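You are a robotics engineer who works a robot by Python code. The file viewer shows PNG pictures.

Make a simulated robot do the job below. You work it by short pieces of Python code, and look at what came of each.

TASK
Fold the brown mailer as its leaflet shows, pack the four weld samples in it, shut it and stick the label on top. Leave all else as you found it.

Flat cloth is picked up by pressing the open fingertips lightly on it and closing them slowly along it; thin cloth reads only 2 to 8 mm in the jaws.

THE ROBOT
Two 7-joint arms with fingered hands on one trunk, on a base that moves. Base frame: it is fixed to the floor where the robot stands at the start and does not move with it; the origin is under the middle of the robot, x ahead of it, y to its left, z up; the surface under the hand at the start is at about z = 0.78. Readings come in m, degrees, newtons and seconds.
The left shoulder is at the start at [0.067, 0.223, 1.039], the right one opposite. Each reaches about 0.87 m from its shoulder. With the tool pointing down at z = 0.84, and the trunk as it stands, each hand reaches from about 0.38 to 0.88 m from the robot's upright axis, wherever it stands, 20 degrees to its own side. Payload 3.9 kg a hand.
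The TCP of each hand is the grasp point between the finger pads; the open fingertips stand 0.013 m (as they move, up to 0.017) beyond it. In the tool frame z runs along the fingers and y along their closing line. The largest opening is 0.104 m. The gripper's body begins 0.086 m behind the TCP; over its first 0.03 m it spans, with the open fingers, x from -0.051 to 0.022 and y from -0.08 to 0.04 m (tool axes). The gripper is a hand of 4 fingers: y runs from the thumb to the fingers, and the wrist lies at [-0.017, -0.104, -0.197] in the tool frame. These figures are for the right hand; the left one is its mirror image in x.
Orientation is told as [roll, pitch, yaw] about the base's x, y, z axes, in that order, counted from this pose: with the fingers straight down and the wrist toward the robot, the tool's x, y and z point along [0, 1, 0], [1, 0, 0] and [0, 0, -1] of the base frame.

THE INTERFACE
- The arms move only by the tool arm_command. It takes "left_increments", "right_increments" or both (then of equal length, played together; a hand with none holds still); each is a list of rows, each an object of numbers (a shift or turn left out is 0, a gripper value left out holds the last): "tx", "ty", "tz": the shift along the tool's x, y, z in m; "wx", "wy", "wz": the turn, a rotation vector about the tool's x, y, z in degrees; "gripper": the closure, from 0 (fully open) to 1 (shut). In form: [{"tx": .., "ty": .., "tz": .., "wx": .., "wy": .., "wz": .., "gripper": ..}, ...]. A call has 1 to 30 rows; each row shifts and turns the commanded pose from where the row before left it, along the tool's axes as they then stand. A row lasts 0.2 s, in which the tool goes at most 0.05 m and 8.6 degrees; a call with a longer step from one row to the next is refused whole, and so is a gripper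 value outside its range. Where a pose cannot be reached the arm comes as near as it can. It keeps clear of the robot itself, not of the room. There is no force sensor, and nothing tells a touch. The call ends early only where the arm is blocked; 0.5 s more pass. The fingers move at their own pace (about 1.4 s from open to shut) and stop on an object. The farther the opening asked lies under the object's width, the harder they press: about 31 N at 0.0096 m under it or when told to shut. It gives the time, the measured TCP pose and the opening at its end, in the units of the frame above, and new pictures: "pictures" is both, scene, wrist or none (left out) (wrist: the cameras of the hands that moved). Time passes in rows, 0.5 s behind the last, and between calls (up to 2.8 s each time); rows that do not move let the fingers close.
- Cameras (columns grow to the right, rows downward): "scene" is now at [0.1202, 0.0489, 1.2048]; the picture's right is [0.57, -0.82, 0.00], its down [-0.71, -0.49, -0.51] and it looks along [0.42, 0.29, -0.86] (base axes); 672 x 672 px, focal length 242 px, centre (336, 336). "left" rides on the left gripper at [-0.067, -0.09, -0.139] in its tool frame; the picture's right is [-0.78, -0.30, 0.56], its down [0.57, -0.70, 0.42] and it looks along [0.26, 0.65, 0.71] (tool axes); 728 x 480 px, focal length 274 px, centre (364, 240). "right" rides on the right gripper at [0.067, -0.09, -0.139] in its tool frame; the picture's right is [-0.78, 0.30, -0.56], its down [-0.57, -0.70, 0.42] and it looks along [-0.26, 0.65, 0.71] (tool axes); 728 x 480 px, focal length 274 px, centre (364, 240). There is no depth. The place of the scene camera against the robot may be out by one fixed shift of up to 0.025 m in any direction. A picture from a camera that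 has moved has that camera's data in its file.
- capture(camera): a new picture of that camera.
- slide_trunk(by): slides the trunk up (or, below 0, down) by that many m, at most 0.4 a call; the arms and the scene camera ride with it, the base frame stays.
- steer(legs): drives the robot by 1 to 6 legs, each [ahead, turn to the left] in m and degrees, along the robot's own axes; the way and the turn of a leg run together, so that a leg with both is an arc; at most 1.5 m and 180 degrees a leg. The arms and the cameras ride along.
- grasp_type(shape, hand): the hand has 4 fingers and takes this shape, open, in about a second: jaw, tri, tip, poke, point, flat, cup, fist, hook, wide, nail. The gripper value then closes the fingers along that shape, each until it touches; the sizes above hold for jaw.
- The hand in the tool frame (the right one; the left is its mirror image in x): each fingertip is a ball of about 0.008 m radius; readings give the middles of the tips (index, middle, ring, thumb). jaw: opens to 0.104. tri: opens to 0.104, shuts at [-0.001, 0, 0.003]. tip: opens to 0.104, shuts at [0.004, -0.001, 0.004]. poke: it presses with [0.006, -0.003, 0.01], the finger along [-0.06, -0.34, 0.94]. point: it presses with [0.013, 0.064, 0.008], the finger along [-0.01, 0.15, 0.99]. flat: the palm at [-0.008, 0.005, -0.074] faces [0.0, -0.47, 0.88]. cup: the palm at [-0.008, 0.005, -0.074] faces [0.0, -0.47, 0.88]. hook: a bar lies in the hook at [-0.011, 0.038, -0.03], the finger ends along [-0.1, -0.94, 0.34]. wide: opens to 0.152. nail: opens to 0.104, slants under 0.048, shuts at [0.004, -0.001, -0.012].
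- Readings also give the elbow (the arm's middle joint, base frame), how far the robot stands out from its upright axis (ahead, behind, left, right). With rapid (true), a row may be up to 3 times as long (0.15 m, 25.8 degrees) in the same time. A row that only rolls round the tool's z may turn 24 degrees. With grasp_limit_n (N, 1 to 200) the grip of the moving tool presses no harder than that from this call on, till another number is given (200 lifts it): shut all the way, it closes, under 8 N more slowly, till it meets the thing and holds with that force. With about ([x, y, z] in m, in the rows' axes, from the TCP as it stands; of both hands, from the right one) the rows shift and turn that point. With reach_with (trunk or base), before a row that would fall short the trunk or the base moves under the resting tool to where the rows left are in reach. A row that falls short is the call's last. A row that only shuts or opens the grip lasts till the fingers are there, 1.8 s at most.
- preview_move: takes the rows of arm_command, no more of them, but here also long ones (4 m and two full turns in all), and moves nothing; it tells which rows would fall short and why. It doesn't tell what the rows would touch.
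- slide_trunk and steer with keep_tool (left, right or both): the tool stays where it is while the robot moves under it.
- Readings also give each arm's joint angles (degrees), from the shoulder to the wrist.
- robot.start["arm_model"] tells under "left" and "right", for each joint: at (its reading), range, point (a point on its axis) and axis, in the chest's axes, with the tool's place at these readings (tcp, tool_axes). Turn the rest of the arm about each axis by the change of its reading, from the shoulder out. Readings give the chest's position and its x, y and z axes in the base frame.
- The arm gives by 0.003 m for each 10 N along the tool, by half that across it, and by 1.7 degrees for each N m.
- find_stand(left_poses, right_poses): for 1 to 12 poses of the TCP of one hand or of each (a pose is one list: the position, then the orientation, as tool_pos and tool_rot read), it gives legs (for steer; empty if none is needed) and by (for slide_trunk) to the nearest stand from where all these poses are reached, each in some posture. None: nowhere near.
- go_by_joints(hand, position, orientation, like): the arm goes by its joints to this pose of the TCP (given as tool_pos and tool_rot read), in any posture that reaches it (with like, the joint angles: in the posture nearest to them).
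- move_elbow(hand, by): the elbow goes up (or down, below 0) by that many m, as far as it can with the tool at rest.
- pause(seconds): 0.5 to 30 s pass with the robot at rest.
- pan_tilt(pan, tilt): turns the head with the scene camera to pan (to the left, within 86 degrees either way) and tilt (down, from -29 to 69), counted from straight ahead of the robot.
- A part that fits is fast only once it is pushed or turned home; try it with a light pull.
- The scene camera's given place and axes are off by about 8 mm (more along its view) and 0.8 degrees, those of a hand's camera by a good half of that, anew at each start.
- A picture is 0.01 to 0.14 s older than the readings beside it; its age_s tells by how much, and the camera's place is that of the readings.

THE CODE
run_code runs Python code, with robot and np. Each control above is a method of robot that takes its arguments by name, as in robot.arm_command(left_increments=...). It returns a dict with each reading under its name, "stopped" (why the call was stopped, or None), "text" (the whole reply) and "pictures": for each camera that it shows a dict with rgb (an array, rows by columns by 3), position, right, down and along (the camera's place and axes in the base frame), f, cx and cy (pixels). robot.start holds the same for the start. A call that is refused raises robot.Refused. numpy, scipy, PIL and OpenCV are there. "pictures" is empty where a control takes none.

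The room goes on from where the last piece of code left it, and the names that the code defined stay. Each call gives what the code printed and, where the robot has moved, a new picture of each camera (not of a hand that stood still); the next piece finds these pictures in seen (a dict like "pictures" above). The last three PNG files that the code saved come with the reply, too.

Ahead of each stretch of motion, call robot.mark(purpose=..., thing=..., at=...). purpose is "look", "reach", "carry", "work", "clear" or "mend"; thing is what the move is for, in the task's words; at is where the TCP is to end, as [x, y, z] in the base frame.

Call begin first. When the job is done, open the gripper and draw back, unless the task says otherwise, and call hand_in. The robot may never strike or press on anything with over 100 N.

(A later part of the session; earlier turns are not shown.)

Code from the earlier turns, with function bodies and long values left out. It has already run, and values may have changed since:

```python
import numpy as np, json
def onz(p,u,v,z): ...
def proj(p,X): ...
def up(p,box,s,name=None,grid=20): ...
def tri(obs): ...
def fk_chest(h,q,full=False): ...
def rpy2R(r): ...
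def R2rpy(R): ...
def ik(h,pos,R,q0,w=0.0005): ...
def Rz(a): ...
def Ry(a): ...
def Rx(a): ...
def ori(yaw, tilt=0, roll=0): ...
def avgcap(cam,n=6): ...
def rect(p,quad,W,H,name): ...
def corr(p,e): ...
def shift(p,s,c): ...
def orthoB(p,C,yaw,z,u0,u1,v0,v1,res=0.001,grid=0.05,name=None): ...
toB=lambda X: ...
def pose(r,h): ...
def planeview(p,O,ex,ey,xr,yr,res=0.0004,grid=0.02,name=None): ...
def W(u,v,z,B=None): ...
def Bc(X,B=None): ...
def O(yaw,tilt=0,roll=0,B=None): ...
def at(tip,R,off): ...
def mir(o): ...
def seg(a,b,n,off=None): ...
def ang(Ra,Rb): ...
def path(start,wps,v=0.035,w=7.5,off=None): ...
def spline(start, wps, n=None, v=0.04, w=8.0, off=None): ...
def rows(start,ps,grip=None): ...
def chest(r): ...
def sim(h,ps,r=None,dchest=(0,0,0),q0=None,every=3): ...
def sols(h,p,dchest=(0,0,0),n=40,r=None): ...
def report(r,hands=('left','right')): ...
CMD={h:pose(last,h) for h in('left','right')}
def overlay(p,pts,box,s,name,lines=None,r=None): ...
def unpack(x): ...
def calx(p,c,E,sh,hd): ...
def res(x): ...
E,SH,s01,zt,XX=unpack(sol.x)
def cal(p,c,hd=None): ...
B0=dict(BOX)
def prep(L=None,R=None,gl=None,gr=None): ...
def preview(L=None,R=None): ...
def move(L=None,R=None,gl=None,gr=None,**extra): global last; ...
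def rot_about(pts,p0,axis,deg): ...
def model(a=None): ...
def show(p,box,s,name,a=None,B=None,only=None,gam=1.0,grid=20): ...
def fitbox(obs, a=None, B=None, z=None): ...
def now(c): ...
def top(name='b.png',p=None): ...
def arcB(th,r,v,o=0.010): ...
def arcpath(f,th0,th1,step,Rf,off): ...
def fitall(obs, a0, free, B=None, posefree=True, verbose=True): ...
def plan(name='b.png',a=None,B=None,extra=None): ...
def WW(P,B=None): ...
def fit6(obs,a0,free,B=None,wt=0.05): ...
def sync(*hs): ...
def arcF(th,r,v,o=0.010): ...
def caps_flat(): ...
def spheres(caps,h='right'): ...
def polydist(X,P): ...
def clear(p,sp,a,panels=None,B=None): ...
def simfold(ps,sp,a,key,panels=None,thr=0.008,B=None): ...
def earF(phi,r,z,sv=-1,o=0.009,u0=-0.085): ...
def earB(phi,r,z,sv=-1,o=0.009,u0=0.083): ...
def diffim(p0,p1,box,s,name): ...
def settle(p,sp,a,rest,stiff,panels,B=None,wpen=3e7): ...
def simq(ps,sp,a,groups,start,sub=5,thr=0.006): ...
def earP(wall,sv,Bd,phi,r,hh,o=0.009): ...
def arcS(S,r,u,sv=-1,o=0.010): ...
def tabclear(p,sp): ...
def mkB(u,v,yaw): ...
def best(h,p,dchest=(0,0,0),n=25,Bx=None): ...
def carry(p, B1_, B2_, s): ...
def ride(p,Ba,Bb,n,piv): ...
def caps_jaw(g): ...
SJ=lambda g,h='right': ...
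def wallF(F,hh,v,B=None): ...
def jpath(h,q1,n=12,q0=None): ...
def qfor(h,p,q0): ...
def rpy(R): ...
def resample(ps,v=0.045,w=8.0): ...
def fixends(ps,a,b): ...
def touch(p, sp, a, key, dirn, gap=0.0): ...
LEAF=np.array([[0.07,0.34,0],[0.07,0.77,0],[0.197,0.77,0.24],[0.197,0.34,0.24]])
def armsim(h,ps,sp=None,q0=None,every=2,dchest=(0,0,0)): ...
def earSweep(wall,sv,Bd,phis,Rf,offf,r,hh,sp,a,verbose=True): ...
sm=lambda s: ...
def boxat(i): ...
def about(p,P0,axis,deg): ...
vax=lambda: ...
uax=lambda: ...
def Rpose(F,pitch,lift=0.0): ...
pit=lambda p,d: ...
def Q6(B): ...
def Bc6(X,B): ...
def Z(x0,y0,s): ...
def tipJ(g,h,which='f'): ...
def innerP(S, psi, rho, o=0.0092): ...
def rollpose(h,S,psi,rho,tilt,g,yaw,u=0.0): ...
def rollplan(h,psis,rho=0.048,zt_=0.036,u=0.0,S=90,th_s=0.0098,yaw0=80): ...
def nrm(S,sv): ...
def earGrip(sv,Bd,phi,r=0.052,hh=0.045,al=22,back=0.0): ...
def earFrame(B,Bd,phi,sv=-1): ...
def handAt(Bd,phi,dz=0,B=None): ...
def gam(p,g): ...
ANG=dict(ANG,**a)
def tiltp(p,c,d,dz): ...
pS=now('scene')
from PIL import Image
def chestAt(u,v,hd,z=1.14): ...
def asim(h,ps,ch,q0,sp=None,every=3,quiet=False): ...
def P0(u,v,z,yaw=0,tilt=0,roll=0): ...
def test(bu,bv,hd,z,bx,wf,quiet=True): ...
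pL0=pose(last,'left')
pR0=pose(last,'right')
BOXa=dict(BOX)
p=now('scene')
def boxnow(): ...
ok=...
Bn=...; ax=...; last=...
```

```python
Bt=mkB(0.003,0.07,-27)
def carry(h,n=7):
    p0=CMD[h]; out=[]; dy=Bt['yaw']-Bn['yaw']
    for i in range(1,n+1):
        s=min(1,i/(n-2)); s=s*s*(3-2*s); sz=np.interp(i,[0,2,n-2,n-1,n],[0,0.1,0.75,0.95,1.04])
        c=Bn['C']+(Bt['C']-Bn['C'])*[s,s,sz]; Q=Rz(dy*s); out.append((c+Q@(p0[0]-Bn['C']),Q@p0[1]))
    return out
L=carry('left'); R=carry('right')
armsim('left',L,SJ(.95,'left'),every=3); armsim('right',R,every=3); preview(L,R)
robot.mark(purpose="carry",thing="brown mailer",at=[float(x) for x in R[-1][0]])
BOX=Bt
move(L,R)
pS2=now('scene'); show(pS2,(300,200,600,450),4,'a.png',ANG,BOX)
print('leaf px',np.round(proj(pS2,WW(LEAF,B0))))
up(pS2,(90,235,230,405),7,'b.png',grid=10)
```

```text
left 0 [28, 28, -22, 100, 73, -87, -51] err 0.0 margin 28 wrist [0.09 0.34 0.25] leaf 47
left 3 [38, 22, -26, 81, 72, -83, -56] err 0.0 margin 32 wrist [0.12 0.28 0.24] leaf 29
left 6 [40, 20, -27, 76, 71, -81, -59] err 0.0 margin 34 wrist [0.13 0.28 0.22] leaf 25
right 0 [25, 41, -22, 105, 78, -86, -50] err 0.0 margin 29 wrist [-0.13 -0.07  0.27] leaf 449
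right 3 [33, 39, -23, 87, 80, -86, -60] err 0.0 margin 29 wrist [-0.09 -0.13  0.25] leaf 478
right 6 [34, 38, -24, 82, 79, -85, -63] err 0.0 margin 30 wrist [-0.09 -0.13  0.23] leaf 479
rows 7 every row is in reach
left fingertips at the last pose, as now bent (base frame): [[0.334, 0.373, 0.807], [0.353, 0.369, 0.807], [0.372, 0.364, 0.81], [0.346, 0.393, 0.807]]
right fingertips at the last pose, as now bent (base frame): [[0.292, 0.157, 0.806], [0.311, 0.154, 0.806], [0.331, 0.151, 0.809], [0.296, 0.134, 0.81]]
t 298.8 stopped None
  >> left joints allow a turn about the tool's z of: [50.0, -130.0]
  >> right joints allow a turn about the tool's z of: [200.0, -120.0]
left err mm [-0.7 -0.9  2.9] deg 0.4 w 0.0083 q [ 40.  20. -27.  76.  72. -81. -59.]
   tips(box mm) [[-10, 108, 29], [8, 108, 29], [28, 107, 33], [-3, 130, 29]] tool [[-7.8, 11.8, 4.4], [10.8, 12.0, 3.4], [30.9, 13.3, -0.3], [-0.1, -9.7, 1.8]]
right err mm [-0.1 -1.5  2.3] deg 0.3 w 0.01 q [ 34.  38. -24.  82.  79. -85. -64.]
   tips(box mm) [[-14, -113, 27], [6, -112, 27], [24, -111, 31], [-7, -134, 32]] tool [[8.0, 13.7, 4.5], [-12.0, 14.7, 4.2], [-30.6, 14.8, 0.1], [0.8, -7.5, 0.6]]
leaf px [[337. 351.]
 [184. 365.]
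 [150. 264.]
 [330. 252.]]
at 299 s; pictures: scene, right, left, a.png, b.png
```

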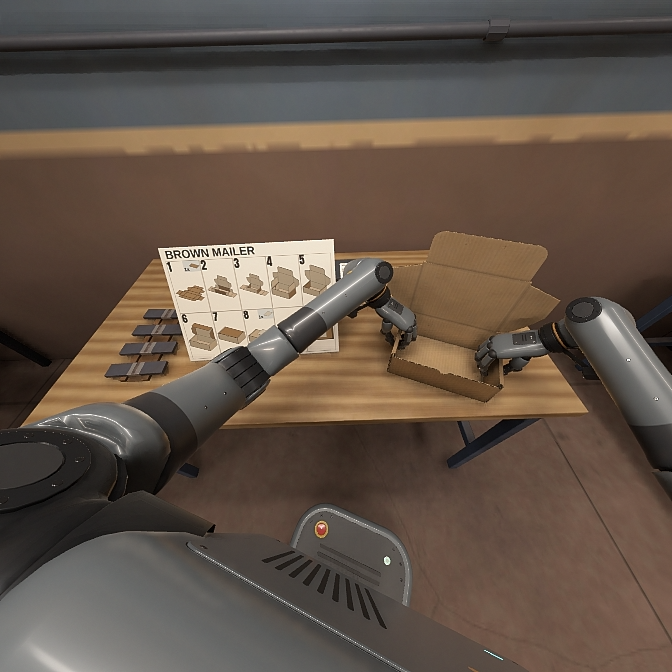

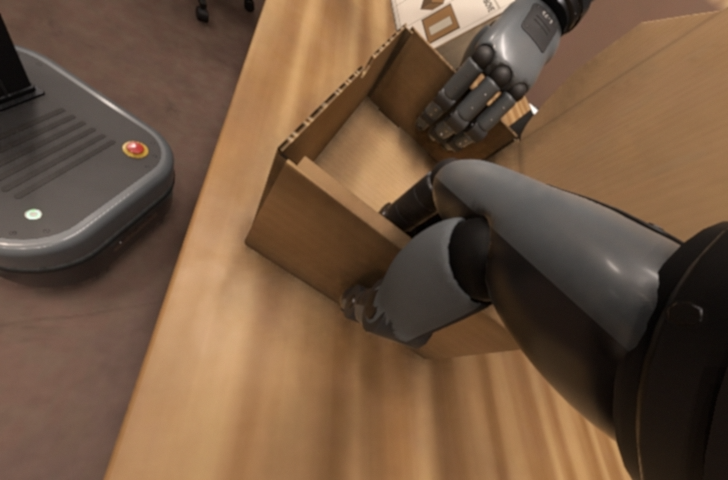

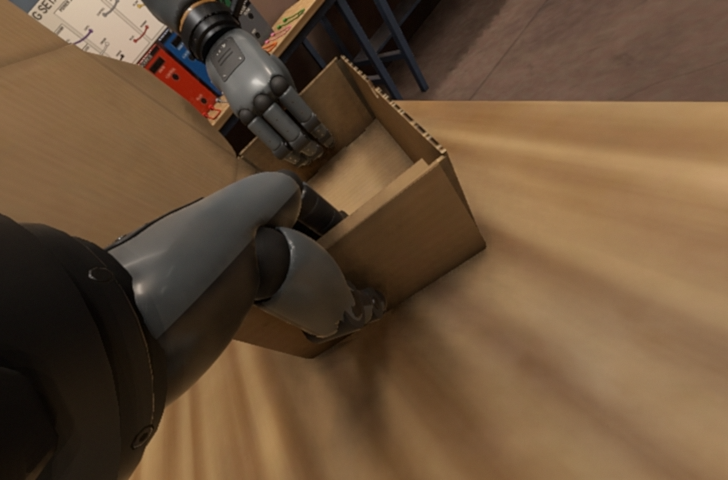

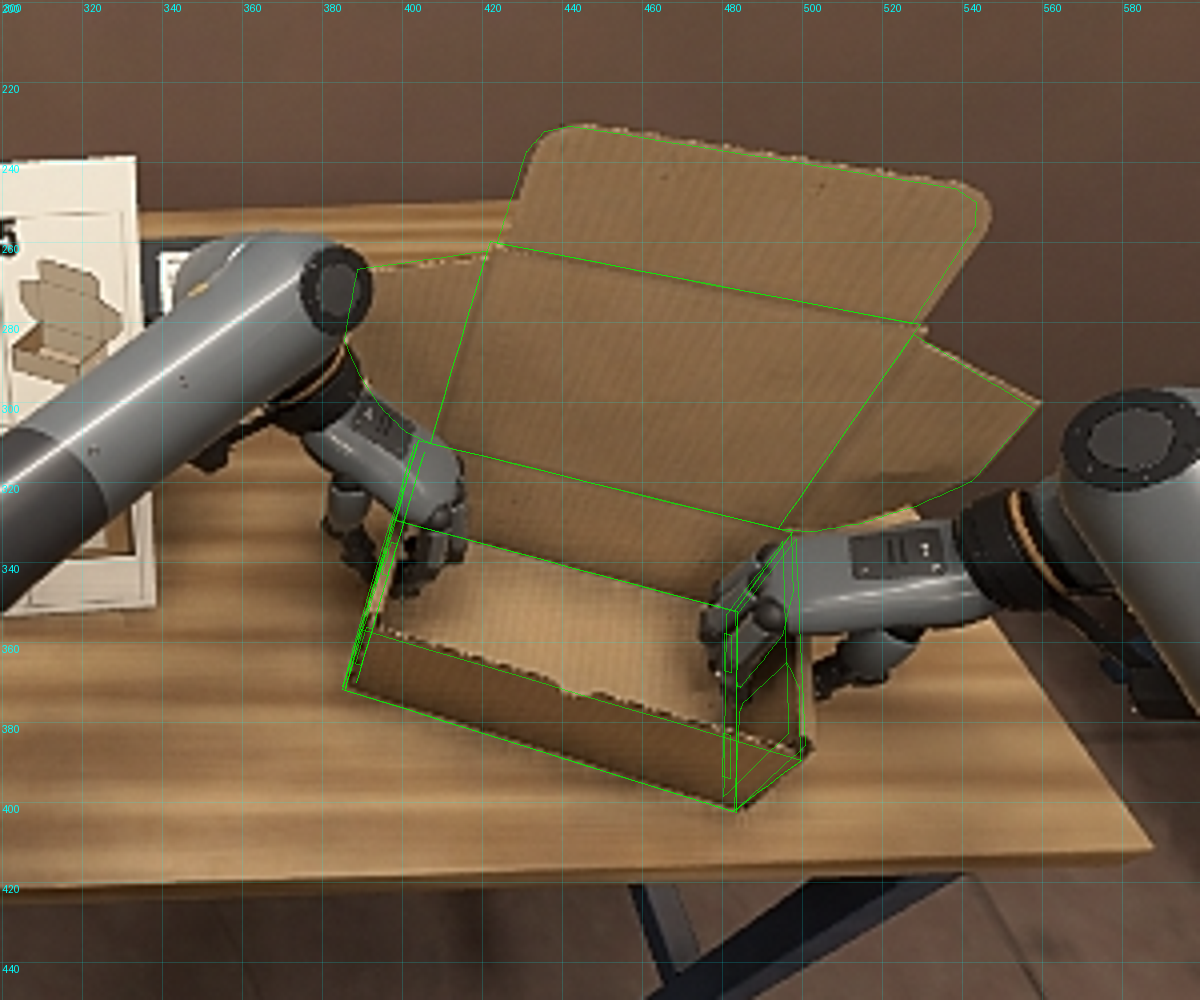

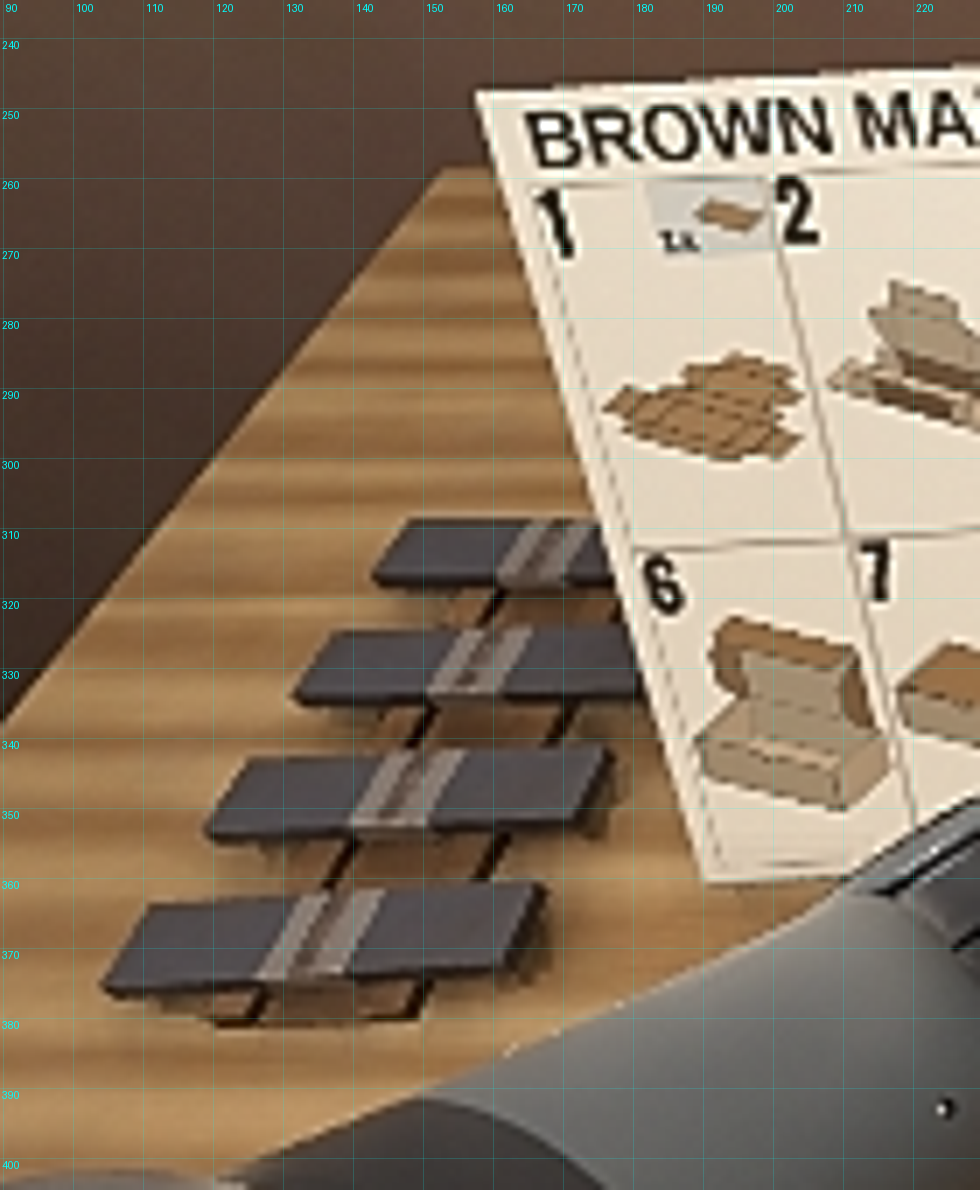

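```python
def T2(a,b):
    X,r=tri([(pS,*a),(pS2,*b)]); return np.round(Bc(X,B0),4),r
for n,a,b in [('TL',(338,273),(157.5,247.5)),('TR',(435,310),(333,238.7)),('BL',(310.5,342),(190,360.5)),('BR',(389,403),(337.7,351)),
 ('s1 nl',(278.3,324),(104.3,375.3)),('s1 fl',(284.7,321),(111,363.7)),('s1 fr',(301.7,334.3),(166.5,360.7)),('s1 nr',(295,337.3),(161.3,372.2)),
 ('s2 nl',(292.3,319),(118.7,353.2)),('s2 fl',(298.7,316.5),(125,342.7)),('s2 nr',(308.7,331.3),(171.5,351.5)),
 ('s3 nl',(305.5,315),(131.3,334)),('s3 fl',(311.7,312.5),(137,324.7)),('s4 nl',(317.7,311),(142.7,317)),('table',(240,323),(17,431))]:
    print(n,*T2(a,b))
up(pS,(300,255,450,415),6,'a.png',grid=10)
```

```text
TL [0.2046 0.7341 0.2763] [array([ 0. , -0.1]), array([0. , 0.1])]
TR [0.2019 0.332  0.2723] [array([-0.1,  0.1]), array([-0. , -0.1])]
BL [0.0624 0.7402 0.025 ] [array([ 0.2, -0.2]), array([-0. ,  0.4])]
BR [0.0611 0.3378 0.0112] [array([ 0.1, -0.1]), array([0. , 0.2])]
s1 nl [0.0297 0.9388 0.0362] [array([ 0.4, -0.4]), array([-0.1,  1. ])]
s1 fl [0.058  0.9295 0.0451] [array([ 0.4, -0.4]), array([-0.1,  1. ])]
s1 fr [0.0566 0.792  0.0399] [array([ 0.3, -0.3]), array([-0. ,  0.7])]
s1 nr [0.0268 0.7981 0.0342] [array([ 0.1, -0.1]), array([-0. ,  0.3])]
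s2 nl [0.0974 0.932  0.0391] [array([ 0.2, -0.2]), array([-0. ,  0.6])]
s2 fl [0.1292 0.9266 0.0433] [array([ 0.3, -0.3]), array([0. , 0.7])]
s2 nr [0.087  0.7877 0.0423] [array([-0.,  0.]), array([ 0. , -0.1])]
s3 nl [0.1698 0.9325 0.0343] [array([ 0.2, -0.3]), array([0. , 0.5])]
s3 fl [0.2019 0.9267 0.0388] [array([ 0.2, -0.3]), array([0. , 0.5])]
s4 nl [0.237  0.926  0.0354] [array([ 0.2, -0.3]), array([0. , 0.6])]
table [-0.0963  1.0616  0.0357] [array([ 0.3, -0.2]), array([-0.3,  0.8])]
at 299 s; pictures: a.png
```

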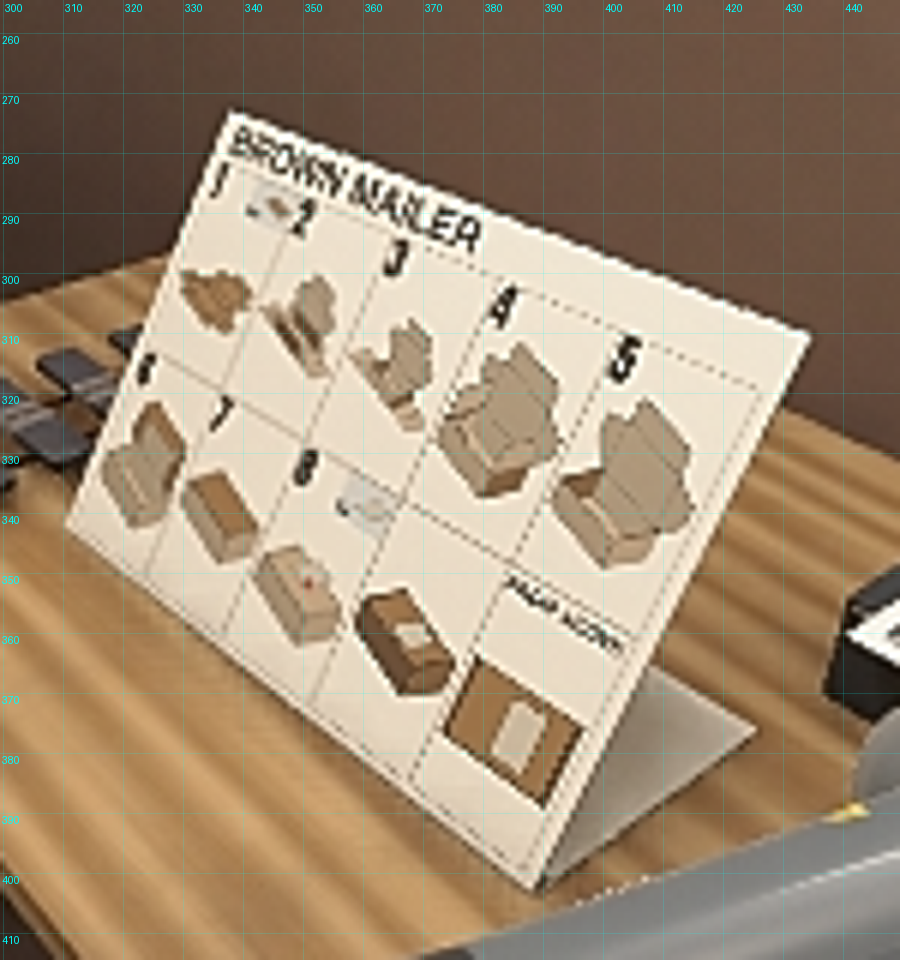

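```python
LEAF=np.array([[0.066,0.338,0],[0.077,0.76,0],[0.215,0.755,0.273],[0.204,0.332,0.273]])
pLa,pRa=now('left'),now('right')
robot.mark(purpose="clear",thing="brown mailer",at=[float(x) for x in CMD['left'][0]+[0,0,.004]])
L=[(CMD['left'][0]+[0,0,.003*min(i,1)+.001*i],CMD['left'][1]) for i in (1,2,3)]
R=[(CMD['right'][0]+[0,0,.003*min(i,1)+.001*i],CMD['right'][1]) for i in (1,2,3)]
move(L,R,gl=0.68,gr=0.68)
pLb,pRb=now('left'),now('right'); pS3=now('scene')
def two(a,b,box,s,name,g=.6):
    A=up(gam(a,g),box,s,None,grid=0); Bb=up(gam(b,g),box,s,None,grid=0)
    im=Image.new('RGB',(A.width*2,A.height)); im.paste(A,(0,0)); im.paste(Bb,(A.width,0)); im.save(name)
two(pLa,pLb,(220,40,460,240),3.3,'a.png'); two(pRa,pRb,(290,10,530,210),3.3,'b.png'); two(pS2,pS3,(370,290,530,420),5,'c.png')
```

```text
t 299.9 stopped None
  >> left joints allow a turn about the tool's z of: [50.0, -140.0]
  >> right joints allow a turn about the tool's z of: [200.0, -120.0]
left err mm [-0.8 -0.1 -0.1] deg 0.3 w 0.0294 q [ 40.  20. -27.  77.  72. -81. -58.]
   tips(box mm) [[-12, 97, 32], [9, 97, 33], [30, 95, 37], [-1, 144, 31]] tool [[-9.3, 23.7, 4.7], [11.3, 24.1, 4.1], [32.2, 26.2, -0.3], [1.6, -23.5, 1.9]]
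right err mm [ 0.5 -0.4 -1. ] deg 0.0 w 0.0274 q [ 34.  38. -24.  82.  79. -85. -63.]
   tips(box mm) [[-15, -101, 30], [5, -100, 29], [27, -101, 33], [-5, -147, 33]] tool [[8.9, 23.9, 4.1], [-10.8, 24.9, 4.8], [-32.2, 24.4, 0.8], [-0.4, -22.2, 3.0]]
at 300 s; pictures: scene, right, left, a.png, b.png, c.png
```

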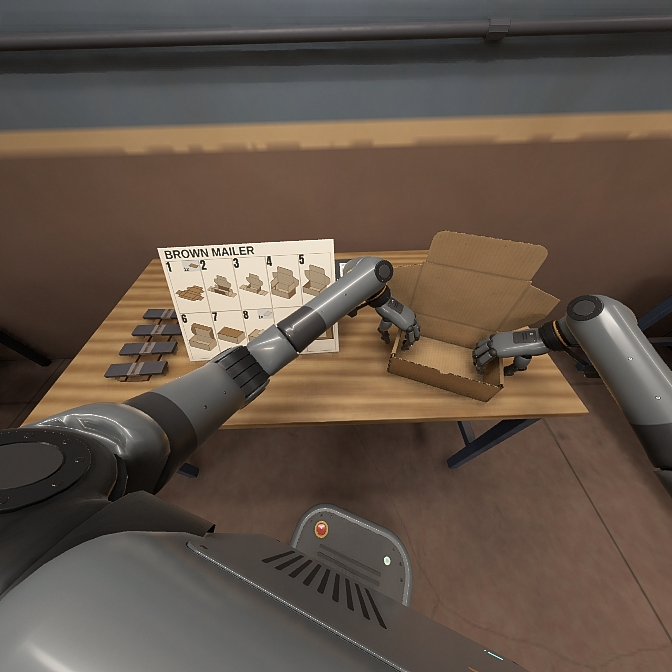

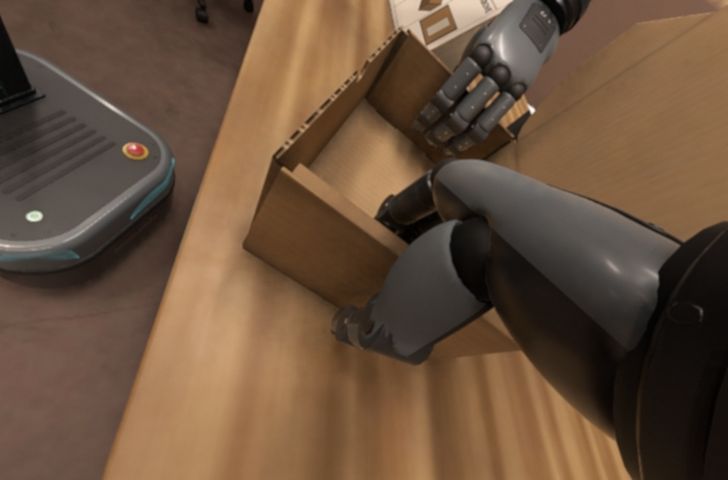

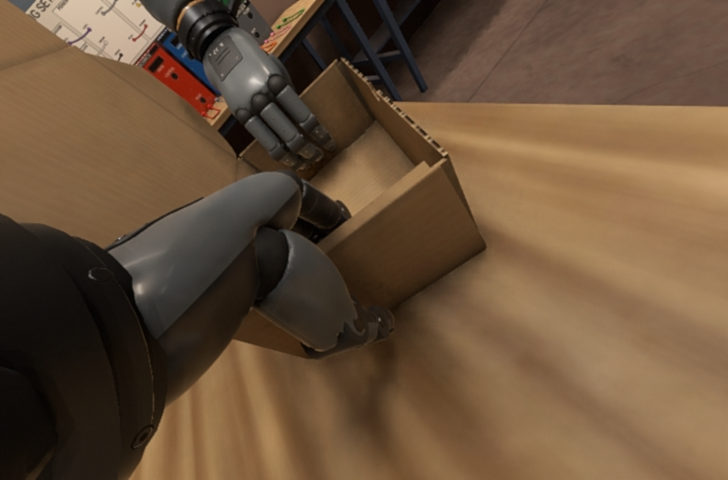

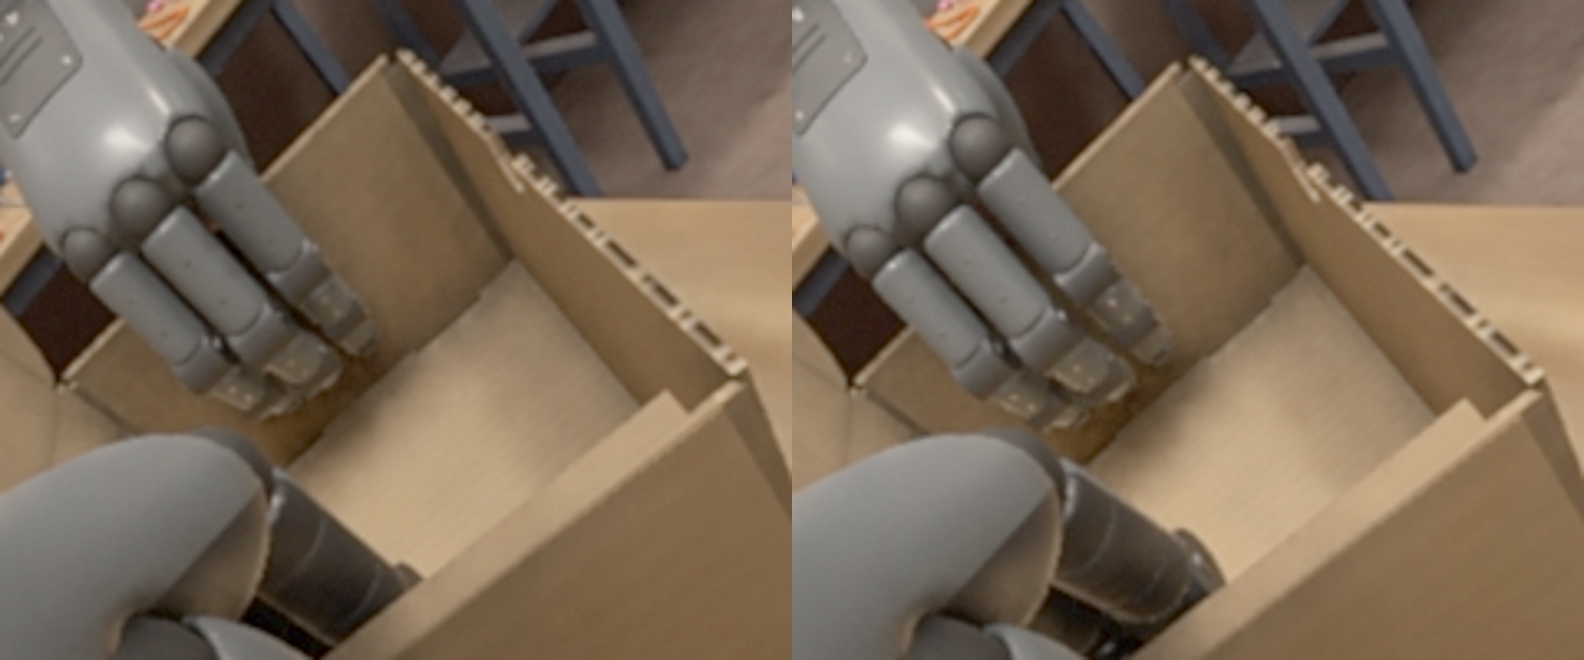

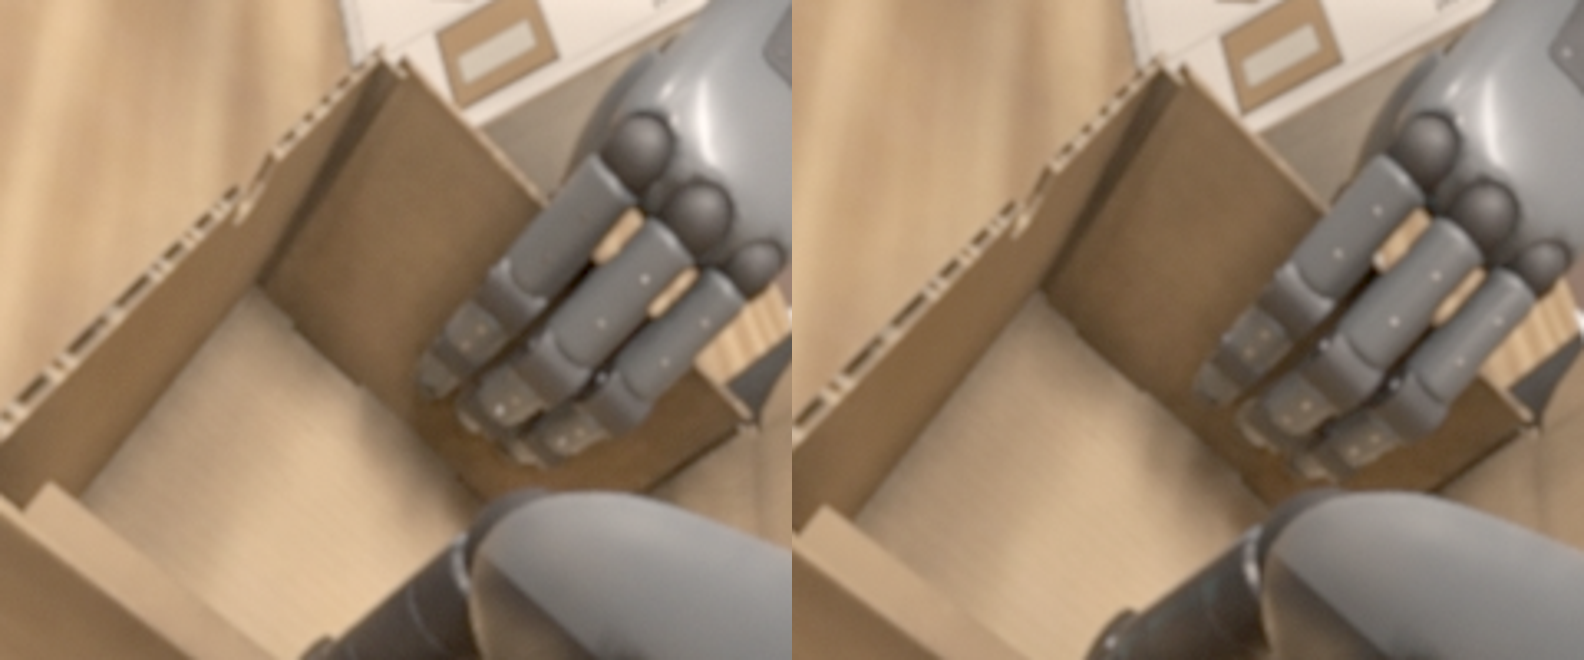

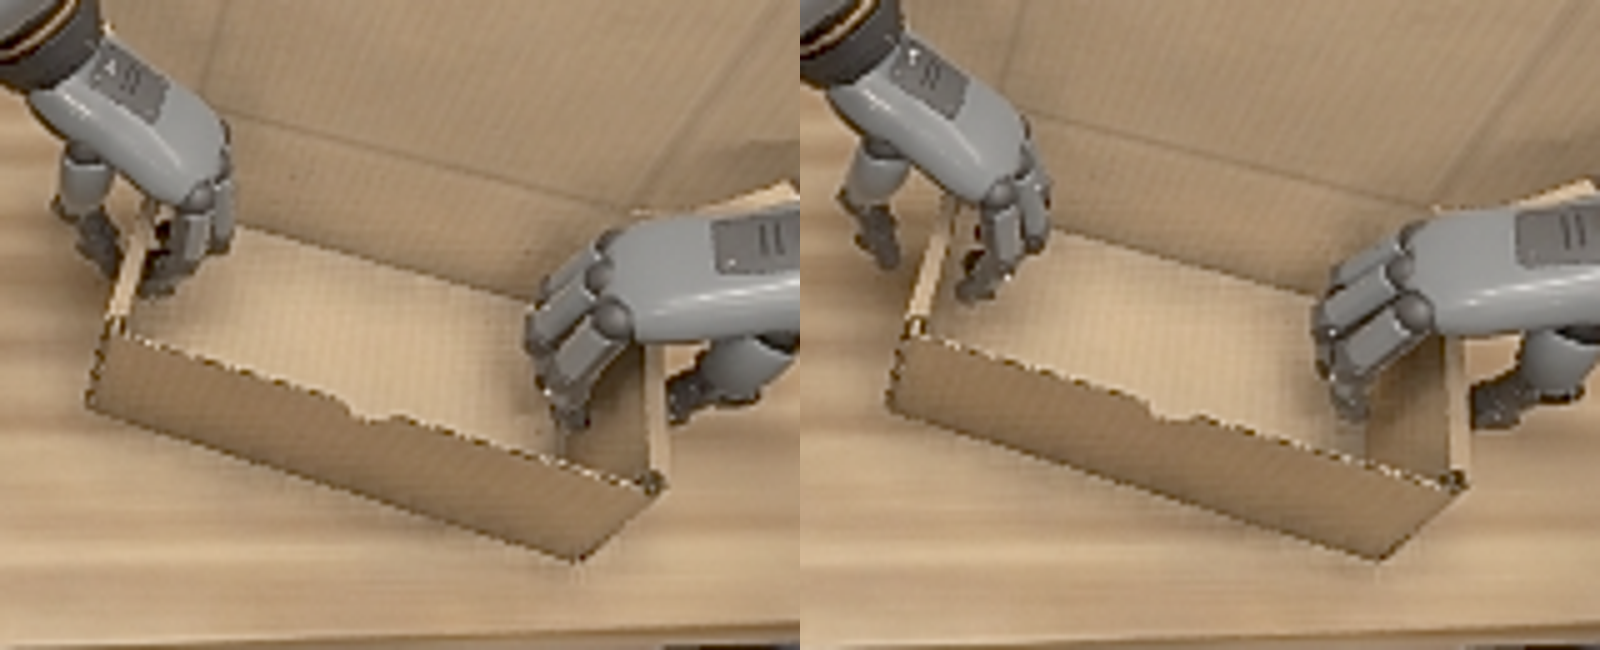

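```python
px={'s1':[(104.3,375.3),(111,363.7),(166.5,360.7),(161.3,372.2)],'s2':[(118.7,353.2),(125,342.7),(176.5,341.3),(171.5,351.5)]}
for z in (0.02,0.03):
    for k,v in px.items():
        X=np.array([Bc(onz(pS2,*q,zt+z),B0) for q in v]); print(z,k,np.round(X.mean(0),4),'len',np.round(np.linalg.norm(X[0]-X[3]),4),'wid',np.round(X[1,0]-X[0,0],4),'yaw',np.round(np.degrees(np.arctan2(-(X[0]-X[3]+X[1]-X[2])[0],(X[0]-X[3]+X[1]-X[2])[1])),1))
ANG.update(B=87.5,lid=-1,F=86)
c=CMD['left']; b=Bc(c[0])
wl=[(W(b[0]-.005,b[1],0.085),c[1]),(W(-0.03,0.135,0.135),O(-80)),P0(0.035,0.36,0.19,-75),P0(0.075,0.58,0.2,-40),P0(0.065,0.80,0.16,-12),P0(0.052,0.88,0.085,-3)]
L=spline(c,wl,v=0.045,w=8)
c=CMD['right']; b=Bc(c[0])
wr=[(W(b[0]-.003,b[1],0.085),c[1]),(W(-0.005,-0.15,0.135),O(75,0,12)),(W(0.03,-0.23,0.18),O(25,0,55)),(W(0.07,-0.25,0.195),O(-8,0,85))]
R=spline(c,wr,v=0.04,w=8)
print(len(L),len(R))
armsim('left',L,SJ(.6,'left'),every=3); armsim('right',R,every=3)
def minclear(ps,sp,a=None,panels=None):
    out=[]
    for p in ps:
        d=clear(p,sp,a or ANG,panels); k=min(d,key=lambda k:d[k][0]); out.append((k,int(d[k][0]*1000),str(d[k][1])))
    return out
print(minclear(L[:10],SJ(.68,'left'))); print(minclear(R,SJ(.68,'right')))
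preview(L,R)
```

```text
0.02 s1 [0.059  0.8832 0.02  ] len 0.1477 wid 0.0364 yaw -2.5
0.02 s2 [0.1286 0.8783 0.02  ] len 0.1482 wid 0.0377 yaw -4.2
0.03 s1 [0.0517 0.8739 0.03  ] len 0.145 wid 0.0357 yaw -2.5
0.03 s2 [0.12   0.8691 0.03  ] len 0.1455 wid 0.037 yaw -4.2
20 18
left 0 [41, 22, -25, 82, 73, -85, -54] err 0.0 margin 30 wrist [0.12 0.28 0.27] leaf 31
left 3 [31, 29, -19, 111, 63, -91, -23] err 0.0 margin 24 wrist [0.06 0.34 0.36] leaf 109
left 6 [15, 35, -2, 129, 58, -96, -9] err 0.0 margin 15 wrist [0.02 0.47 0.39] leaf 70
left 9 [3, 36, 17, 134, 56, -98, -5] err 0.0 margin 10 wrist [0.01 0.59 0.39] leaf 51
left 12 [-5, 36, 33, 130, 54, -99, -6] err 0.0 margin 14 wrist [0.   0.69 0.4 ] leaf 37
left 15 [-12, 33, 47, 124, 52, -96, -10] err 0.0 margin 19 wrist [-0.02  0.79  0.37] leaf 39
left 18 [-16, 30, 53, 112, 47, -86, -15] err 0.0 margin 29 wrist [-0.04  0.88  0.31] leaf 83
left 19 [-17, 28, 54, 108, 45, -82, -17] err 0.0 margin 33 wrist [-0.05  0.9   0.28] leaf 105
right 0 [35, 40, -22, 86, 81, -88, -59] err 0.0 margin 27 wrist [-0.09 -0.13  0.27] leaf 480
right 3 [39, 43, -15, 83, 88, -94, -41] err 0.0 margin 21 wrist [-0.1  -0.18  0.32] leaf 538
right 6 [39, 44, -8, 73, 94, -95, -29] err 0.0 margin 20 wrist [-0.13 -0.25  0.32] leaf 602
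right 9 [39, 45, -3, 65, 98, -92, -16] err 0.0 margin 23 wrist [-0.16 -0.3   0.29] leaf 634
right 12 [34, 45, 3, 64, 102, -86, -2] err 0.0 margin 29 wrist [-0.2  -0.32  0.27] leaf 650
right 15 [25, 41, 11, 70, 106, -72, 9] err 0.0 margin 43 wrist [-0.24 -0.31  0.22] leaf 648
right 17 [19, 36, 14, 76, 106, -60, 16] err 0.0 margin 55 wrist [-0.25 -0.29  0.2 ] leaf 635
[('IL', 9, 'idx'), ('IL', 23, 'mid'), ('SL', 46, 'mid'), ('SL', 66, 'idx'), ('SL', 93, 'idx'), ('SL', 124, 'idx'), ('dL', 157, 'ring2'), ('dL', 194, 'ring2'), ('dL', 229, 'idx2'), ('dL', 264, 'idx2')]
[('IR', 6, 'idx'), ('IR', 10, 'mid'), ('IR', 27, 'mid'), ('dR', 30, 'palm'), ('dR', 24, 'palm'), ('dR', 18, 'palm'), ('dR', 15, 'ring1'), ('dR', 11, 'ring2'), ('dR', 16, 'ring2'), ('dR', 23, 'mid2'), ('dR', 27, 'idx2'), ('dR', 32, 'idx2'), ('dR', 36, 'idx'), ('dR', 40, 'idx'), ('dR', 42, 'idx'), ('dR', 45, 'idx'), ('dR', 49, 'idx'), ('dR', 53, 'idx')]
rows 20 every row is in reach
left fingertips at the last pose, as now bent (base frame): [[0.164, 1.051, 0.861], [0.159, 1.07, 0.861], [0.156, 1.091, 0.864], [0.116, 1.049, 0.862]]
right fingertips at the last pose, as now bent (base frame): [[0.375, 0.002, 0.984], [0.375, 0.001, 0.964], [0.374, -0.004, 0.944], [0.33, 0.015, 0.975]]
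at 300 s; pictures: scene
```

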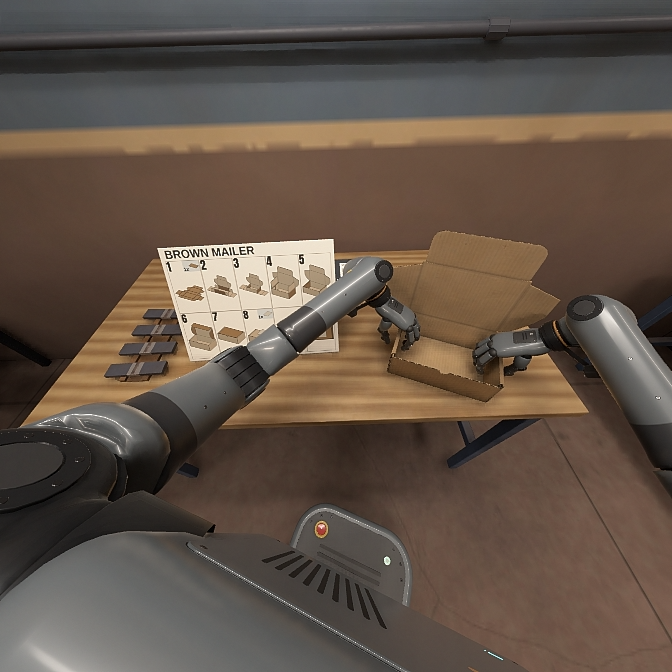

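```python
c=CMD['right']; b=Bc(c[0])
wr=[(W(b[0]-.005,b[1],0.085),c[1]),(W(-0.02,-0.155,0.135),O(75,0,12)),(W(0.012,-0.235,0.18),O(25,0,55)),(W(0.07,-0.25,0.195),O(-8,0,85))]
R=spline(c,wr,n=20,v=0.04,w=8)
print(minclear(R,SJ(.68,'right')))
robot.mark(purpose="reach",thing="weld sample 1",at=[float(x) for x in L[-1][0]])
move(L,R,gl=[.68]*5+[.52],gr=.68)
pL=now('left'); pS4=now('scene')
up(gam(pL,.7),(200,120,560,400),3.5,'a.png',grid=20)
show(pS4,(350,200,600,430),5,'b.png',ANG,BOX,gam=.7)
```

```text
[('IR', 6, 'idx'), ('IR', 7, 'mid'), ('IR', 21, 'mid'), ('SR', 35, 'mid'), ('dR', 42, 'palm'), ('dR', 37, 'palm'), ('dR', 33, 'palm'), ('dR', 31, 'ring1'), ('dR', 28, 'ring2'), ('dR', 32, 'ring2'), ('dR', 39, 'mid2'), ('dR', 43, 'idx2'), ('dR', 45, 'idx2'), ('dR', 50, 'idx2'), ('dR', 51, 'idx'), ('dR', 52, 'idx'), ('dR', 50, 'idx'), ('dR', 50, 'idx'), ('dR', 51, 'idx'), ('dR', 53, 'idx')]
t 304.4 stopped None
  >> left joints allow a turn about the tool's z of: [170.0, -220.0]
  >> right joints allow a turn about the tool's z of: [110.0, -50.0]
left err mm [-0.5 -1.9 -0.9] deg 0.2 w 0.0492 q [-20.  29.  53. 108.  48. -80. -16.]
   tips(box mm) [[-290, 747, 81], [-299, 765, 80], [-307, 785, 83], [-355, 728, 82]] tool [[-9.6, 33.2, 3.6], [10.4, 32.9, 3.8], [32.1, 33.3, 0.9], [-0.3, -33.8, 1.6]]
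right err mm [-0.2 -1.  -0.7] deg 0.4 w 0.0309 q [ 19.  35.  16.  76. 105. -61.  16.]
   tips(box mm) [[95, -250, 203], [94, -251, 182], [94, -256, 162], [46, -245, 194]] tool [[9.4, 24.8, 3.4], [-11.6, 23.7, 4.4], [-32.2, 24.4, 0.8], [0.3, -24.7, 2.9]]
at 304 s; pictures: scene, right, left, a.png, b.png
```

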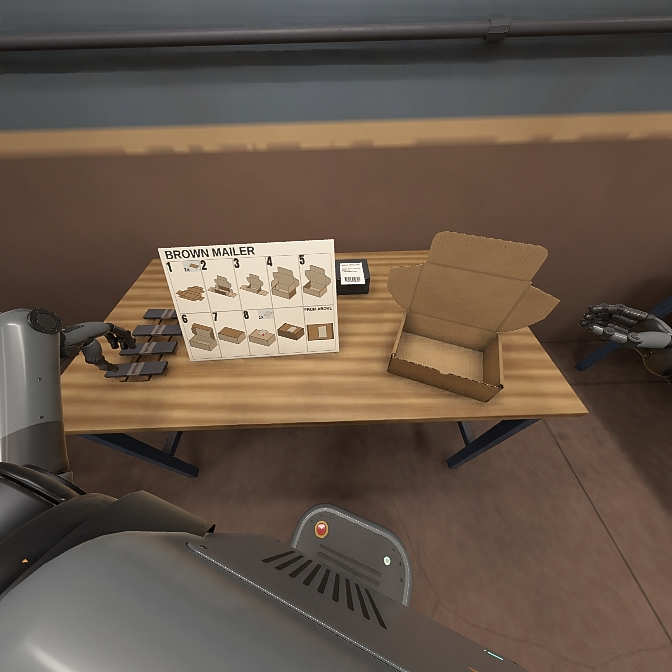

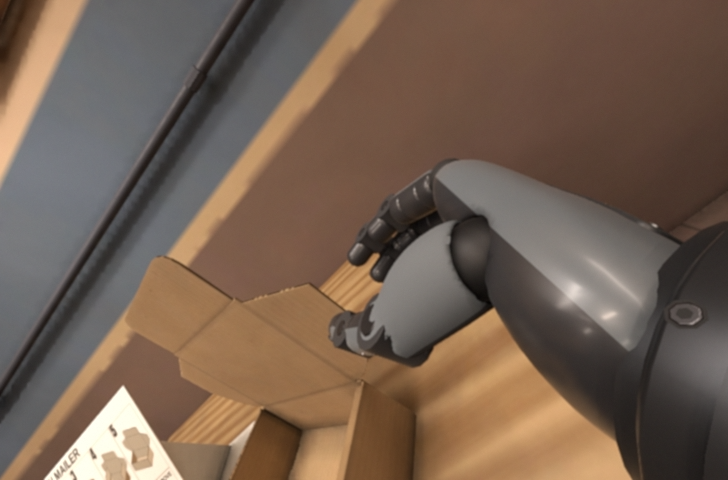

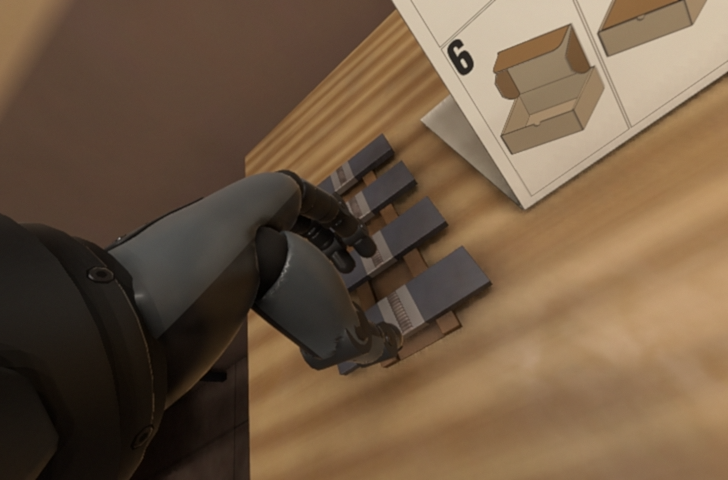

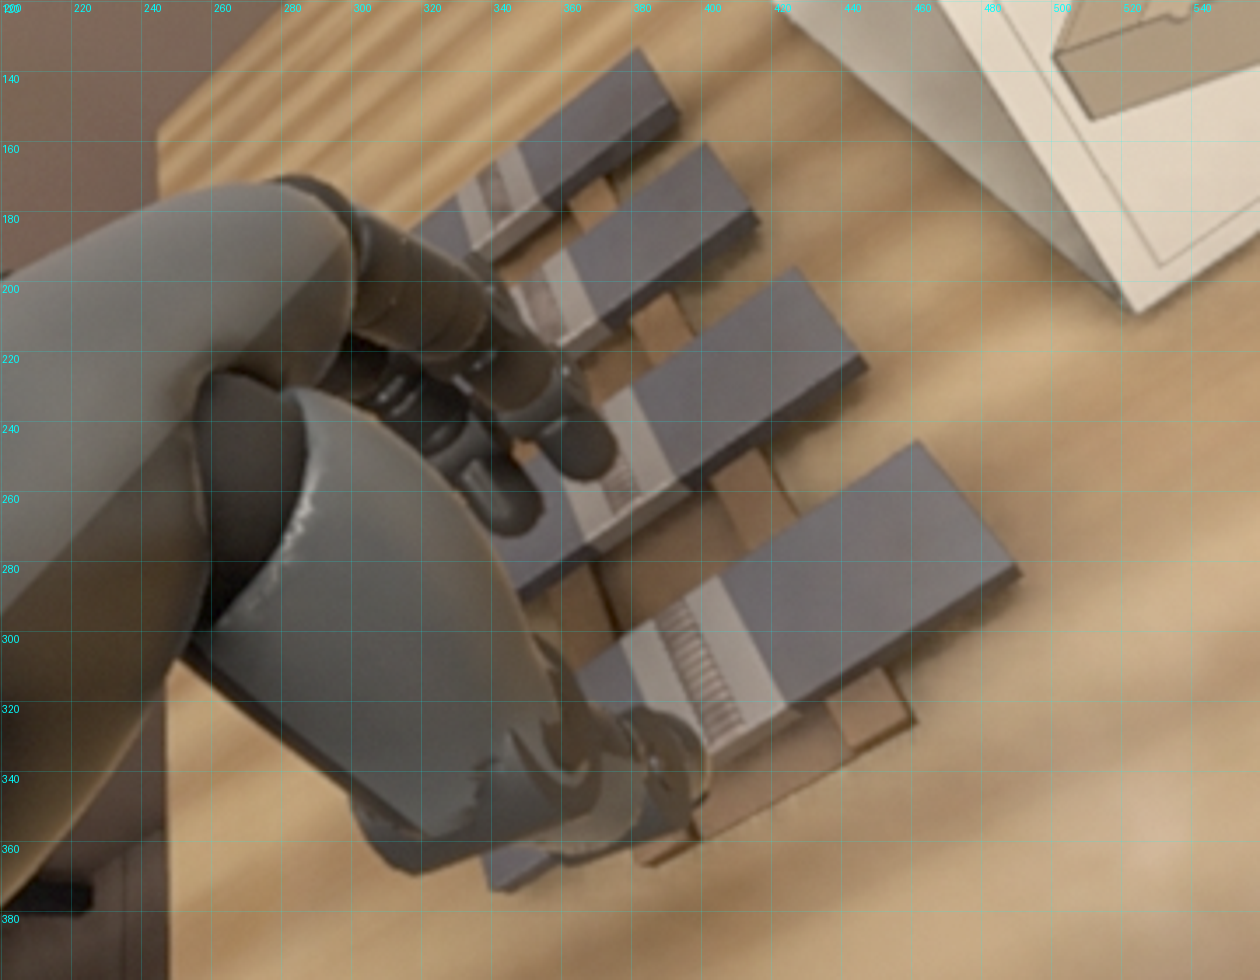

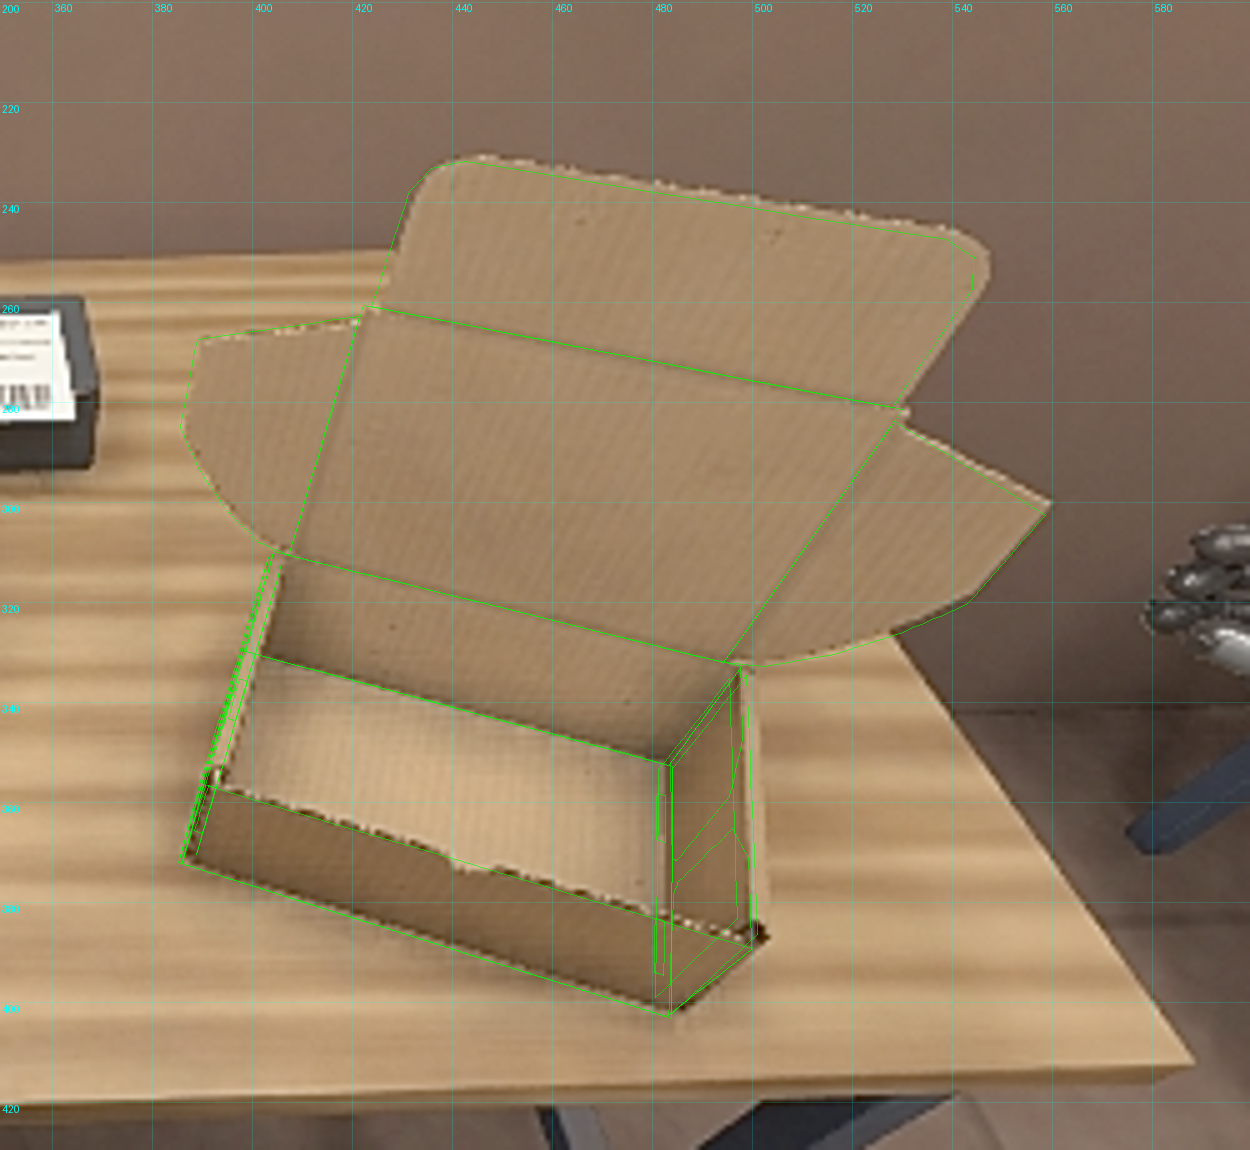

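```python
up(gam(pL,.6),(330,235,500,385),8,'a.png',grid=10)
up(gam(pL,.6),(320,125,460,255),9,'b.png',grid=10)
```

```text
at 304 s; pictures: a.png, b.png
```

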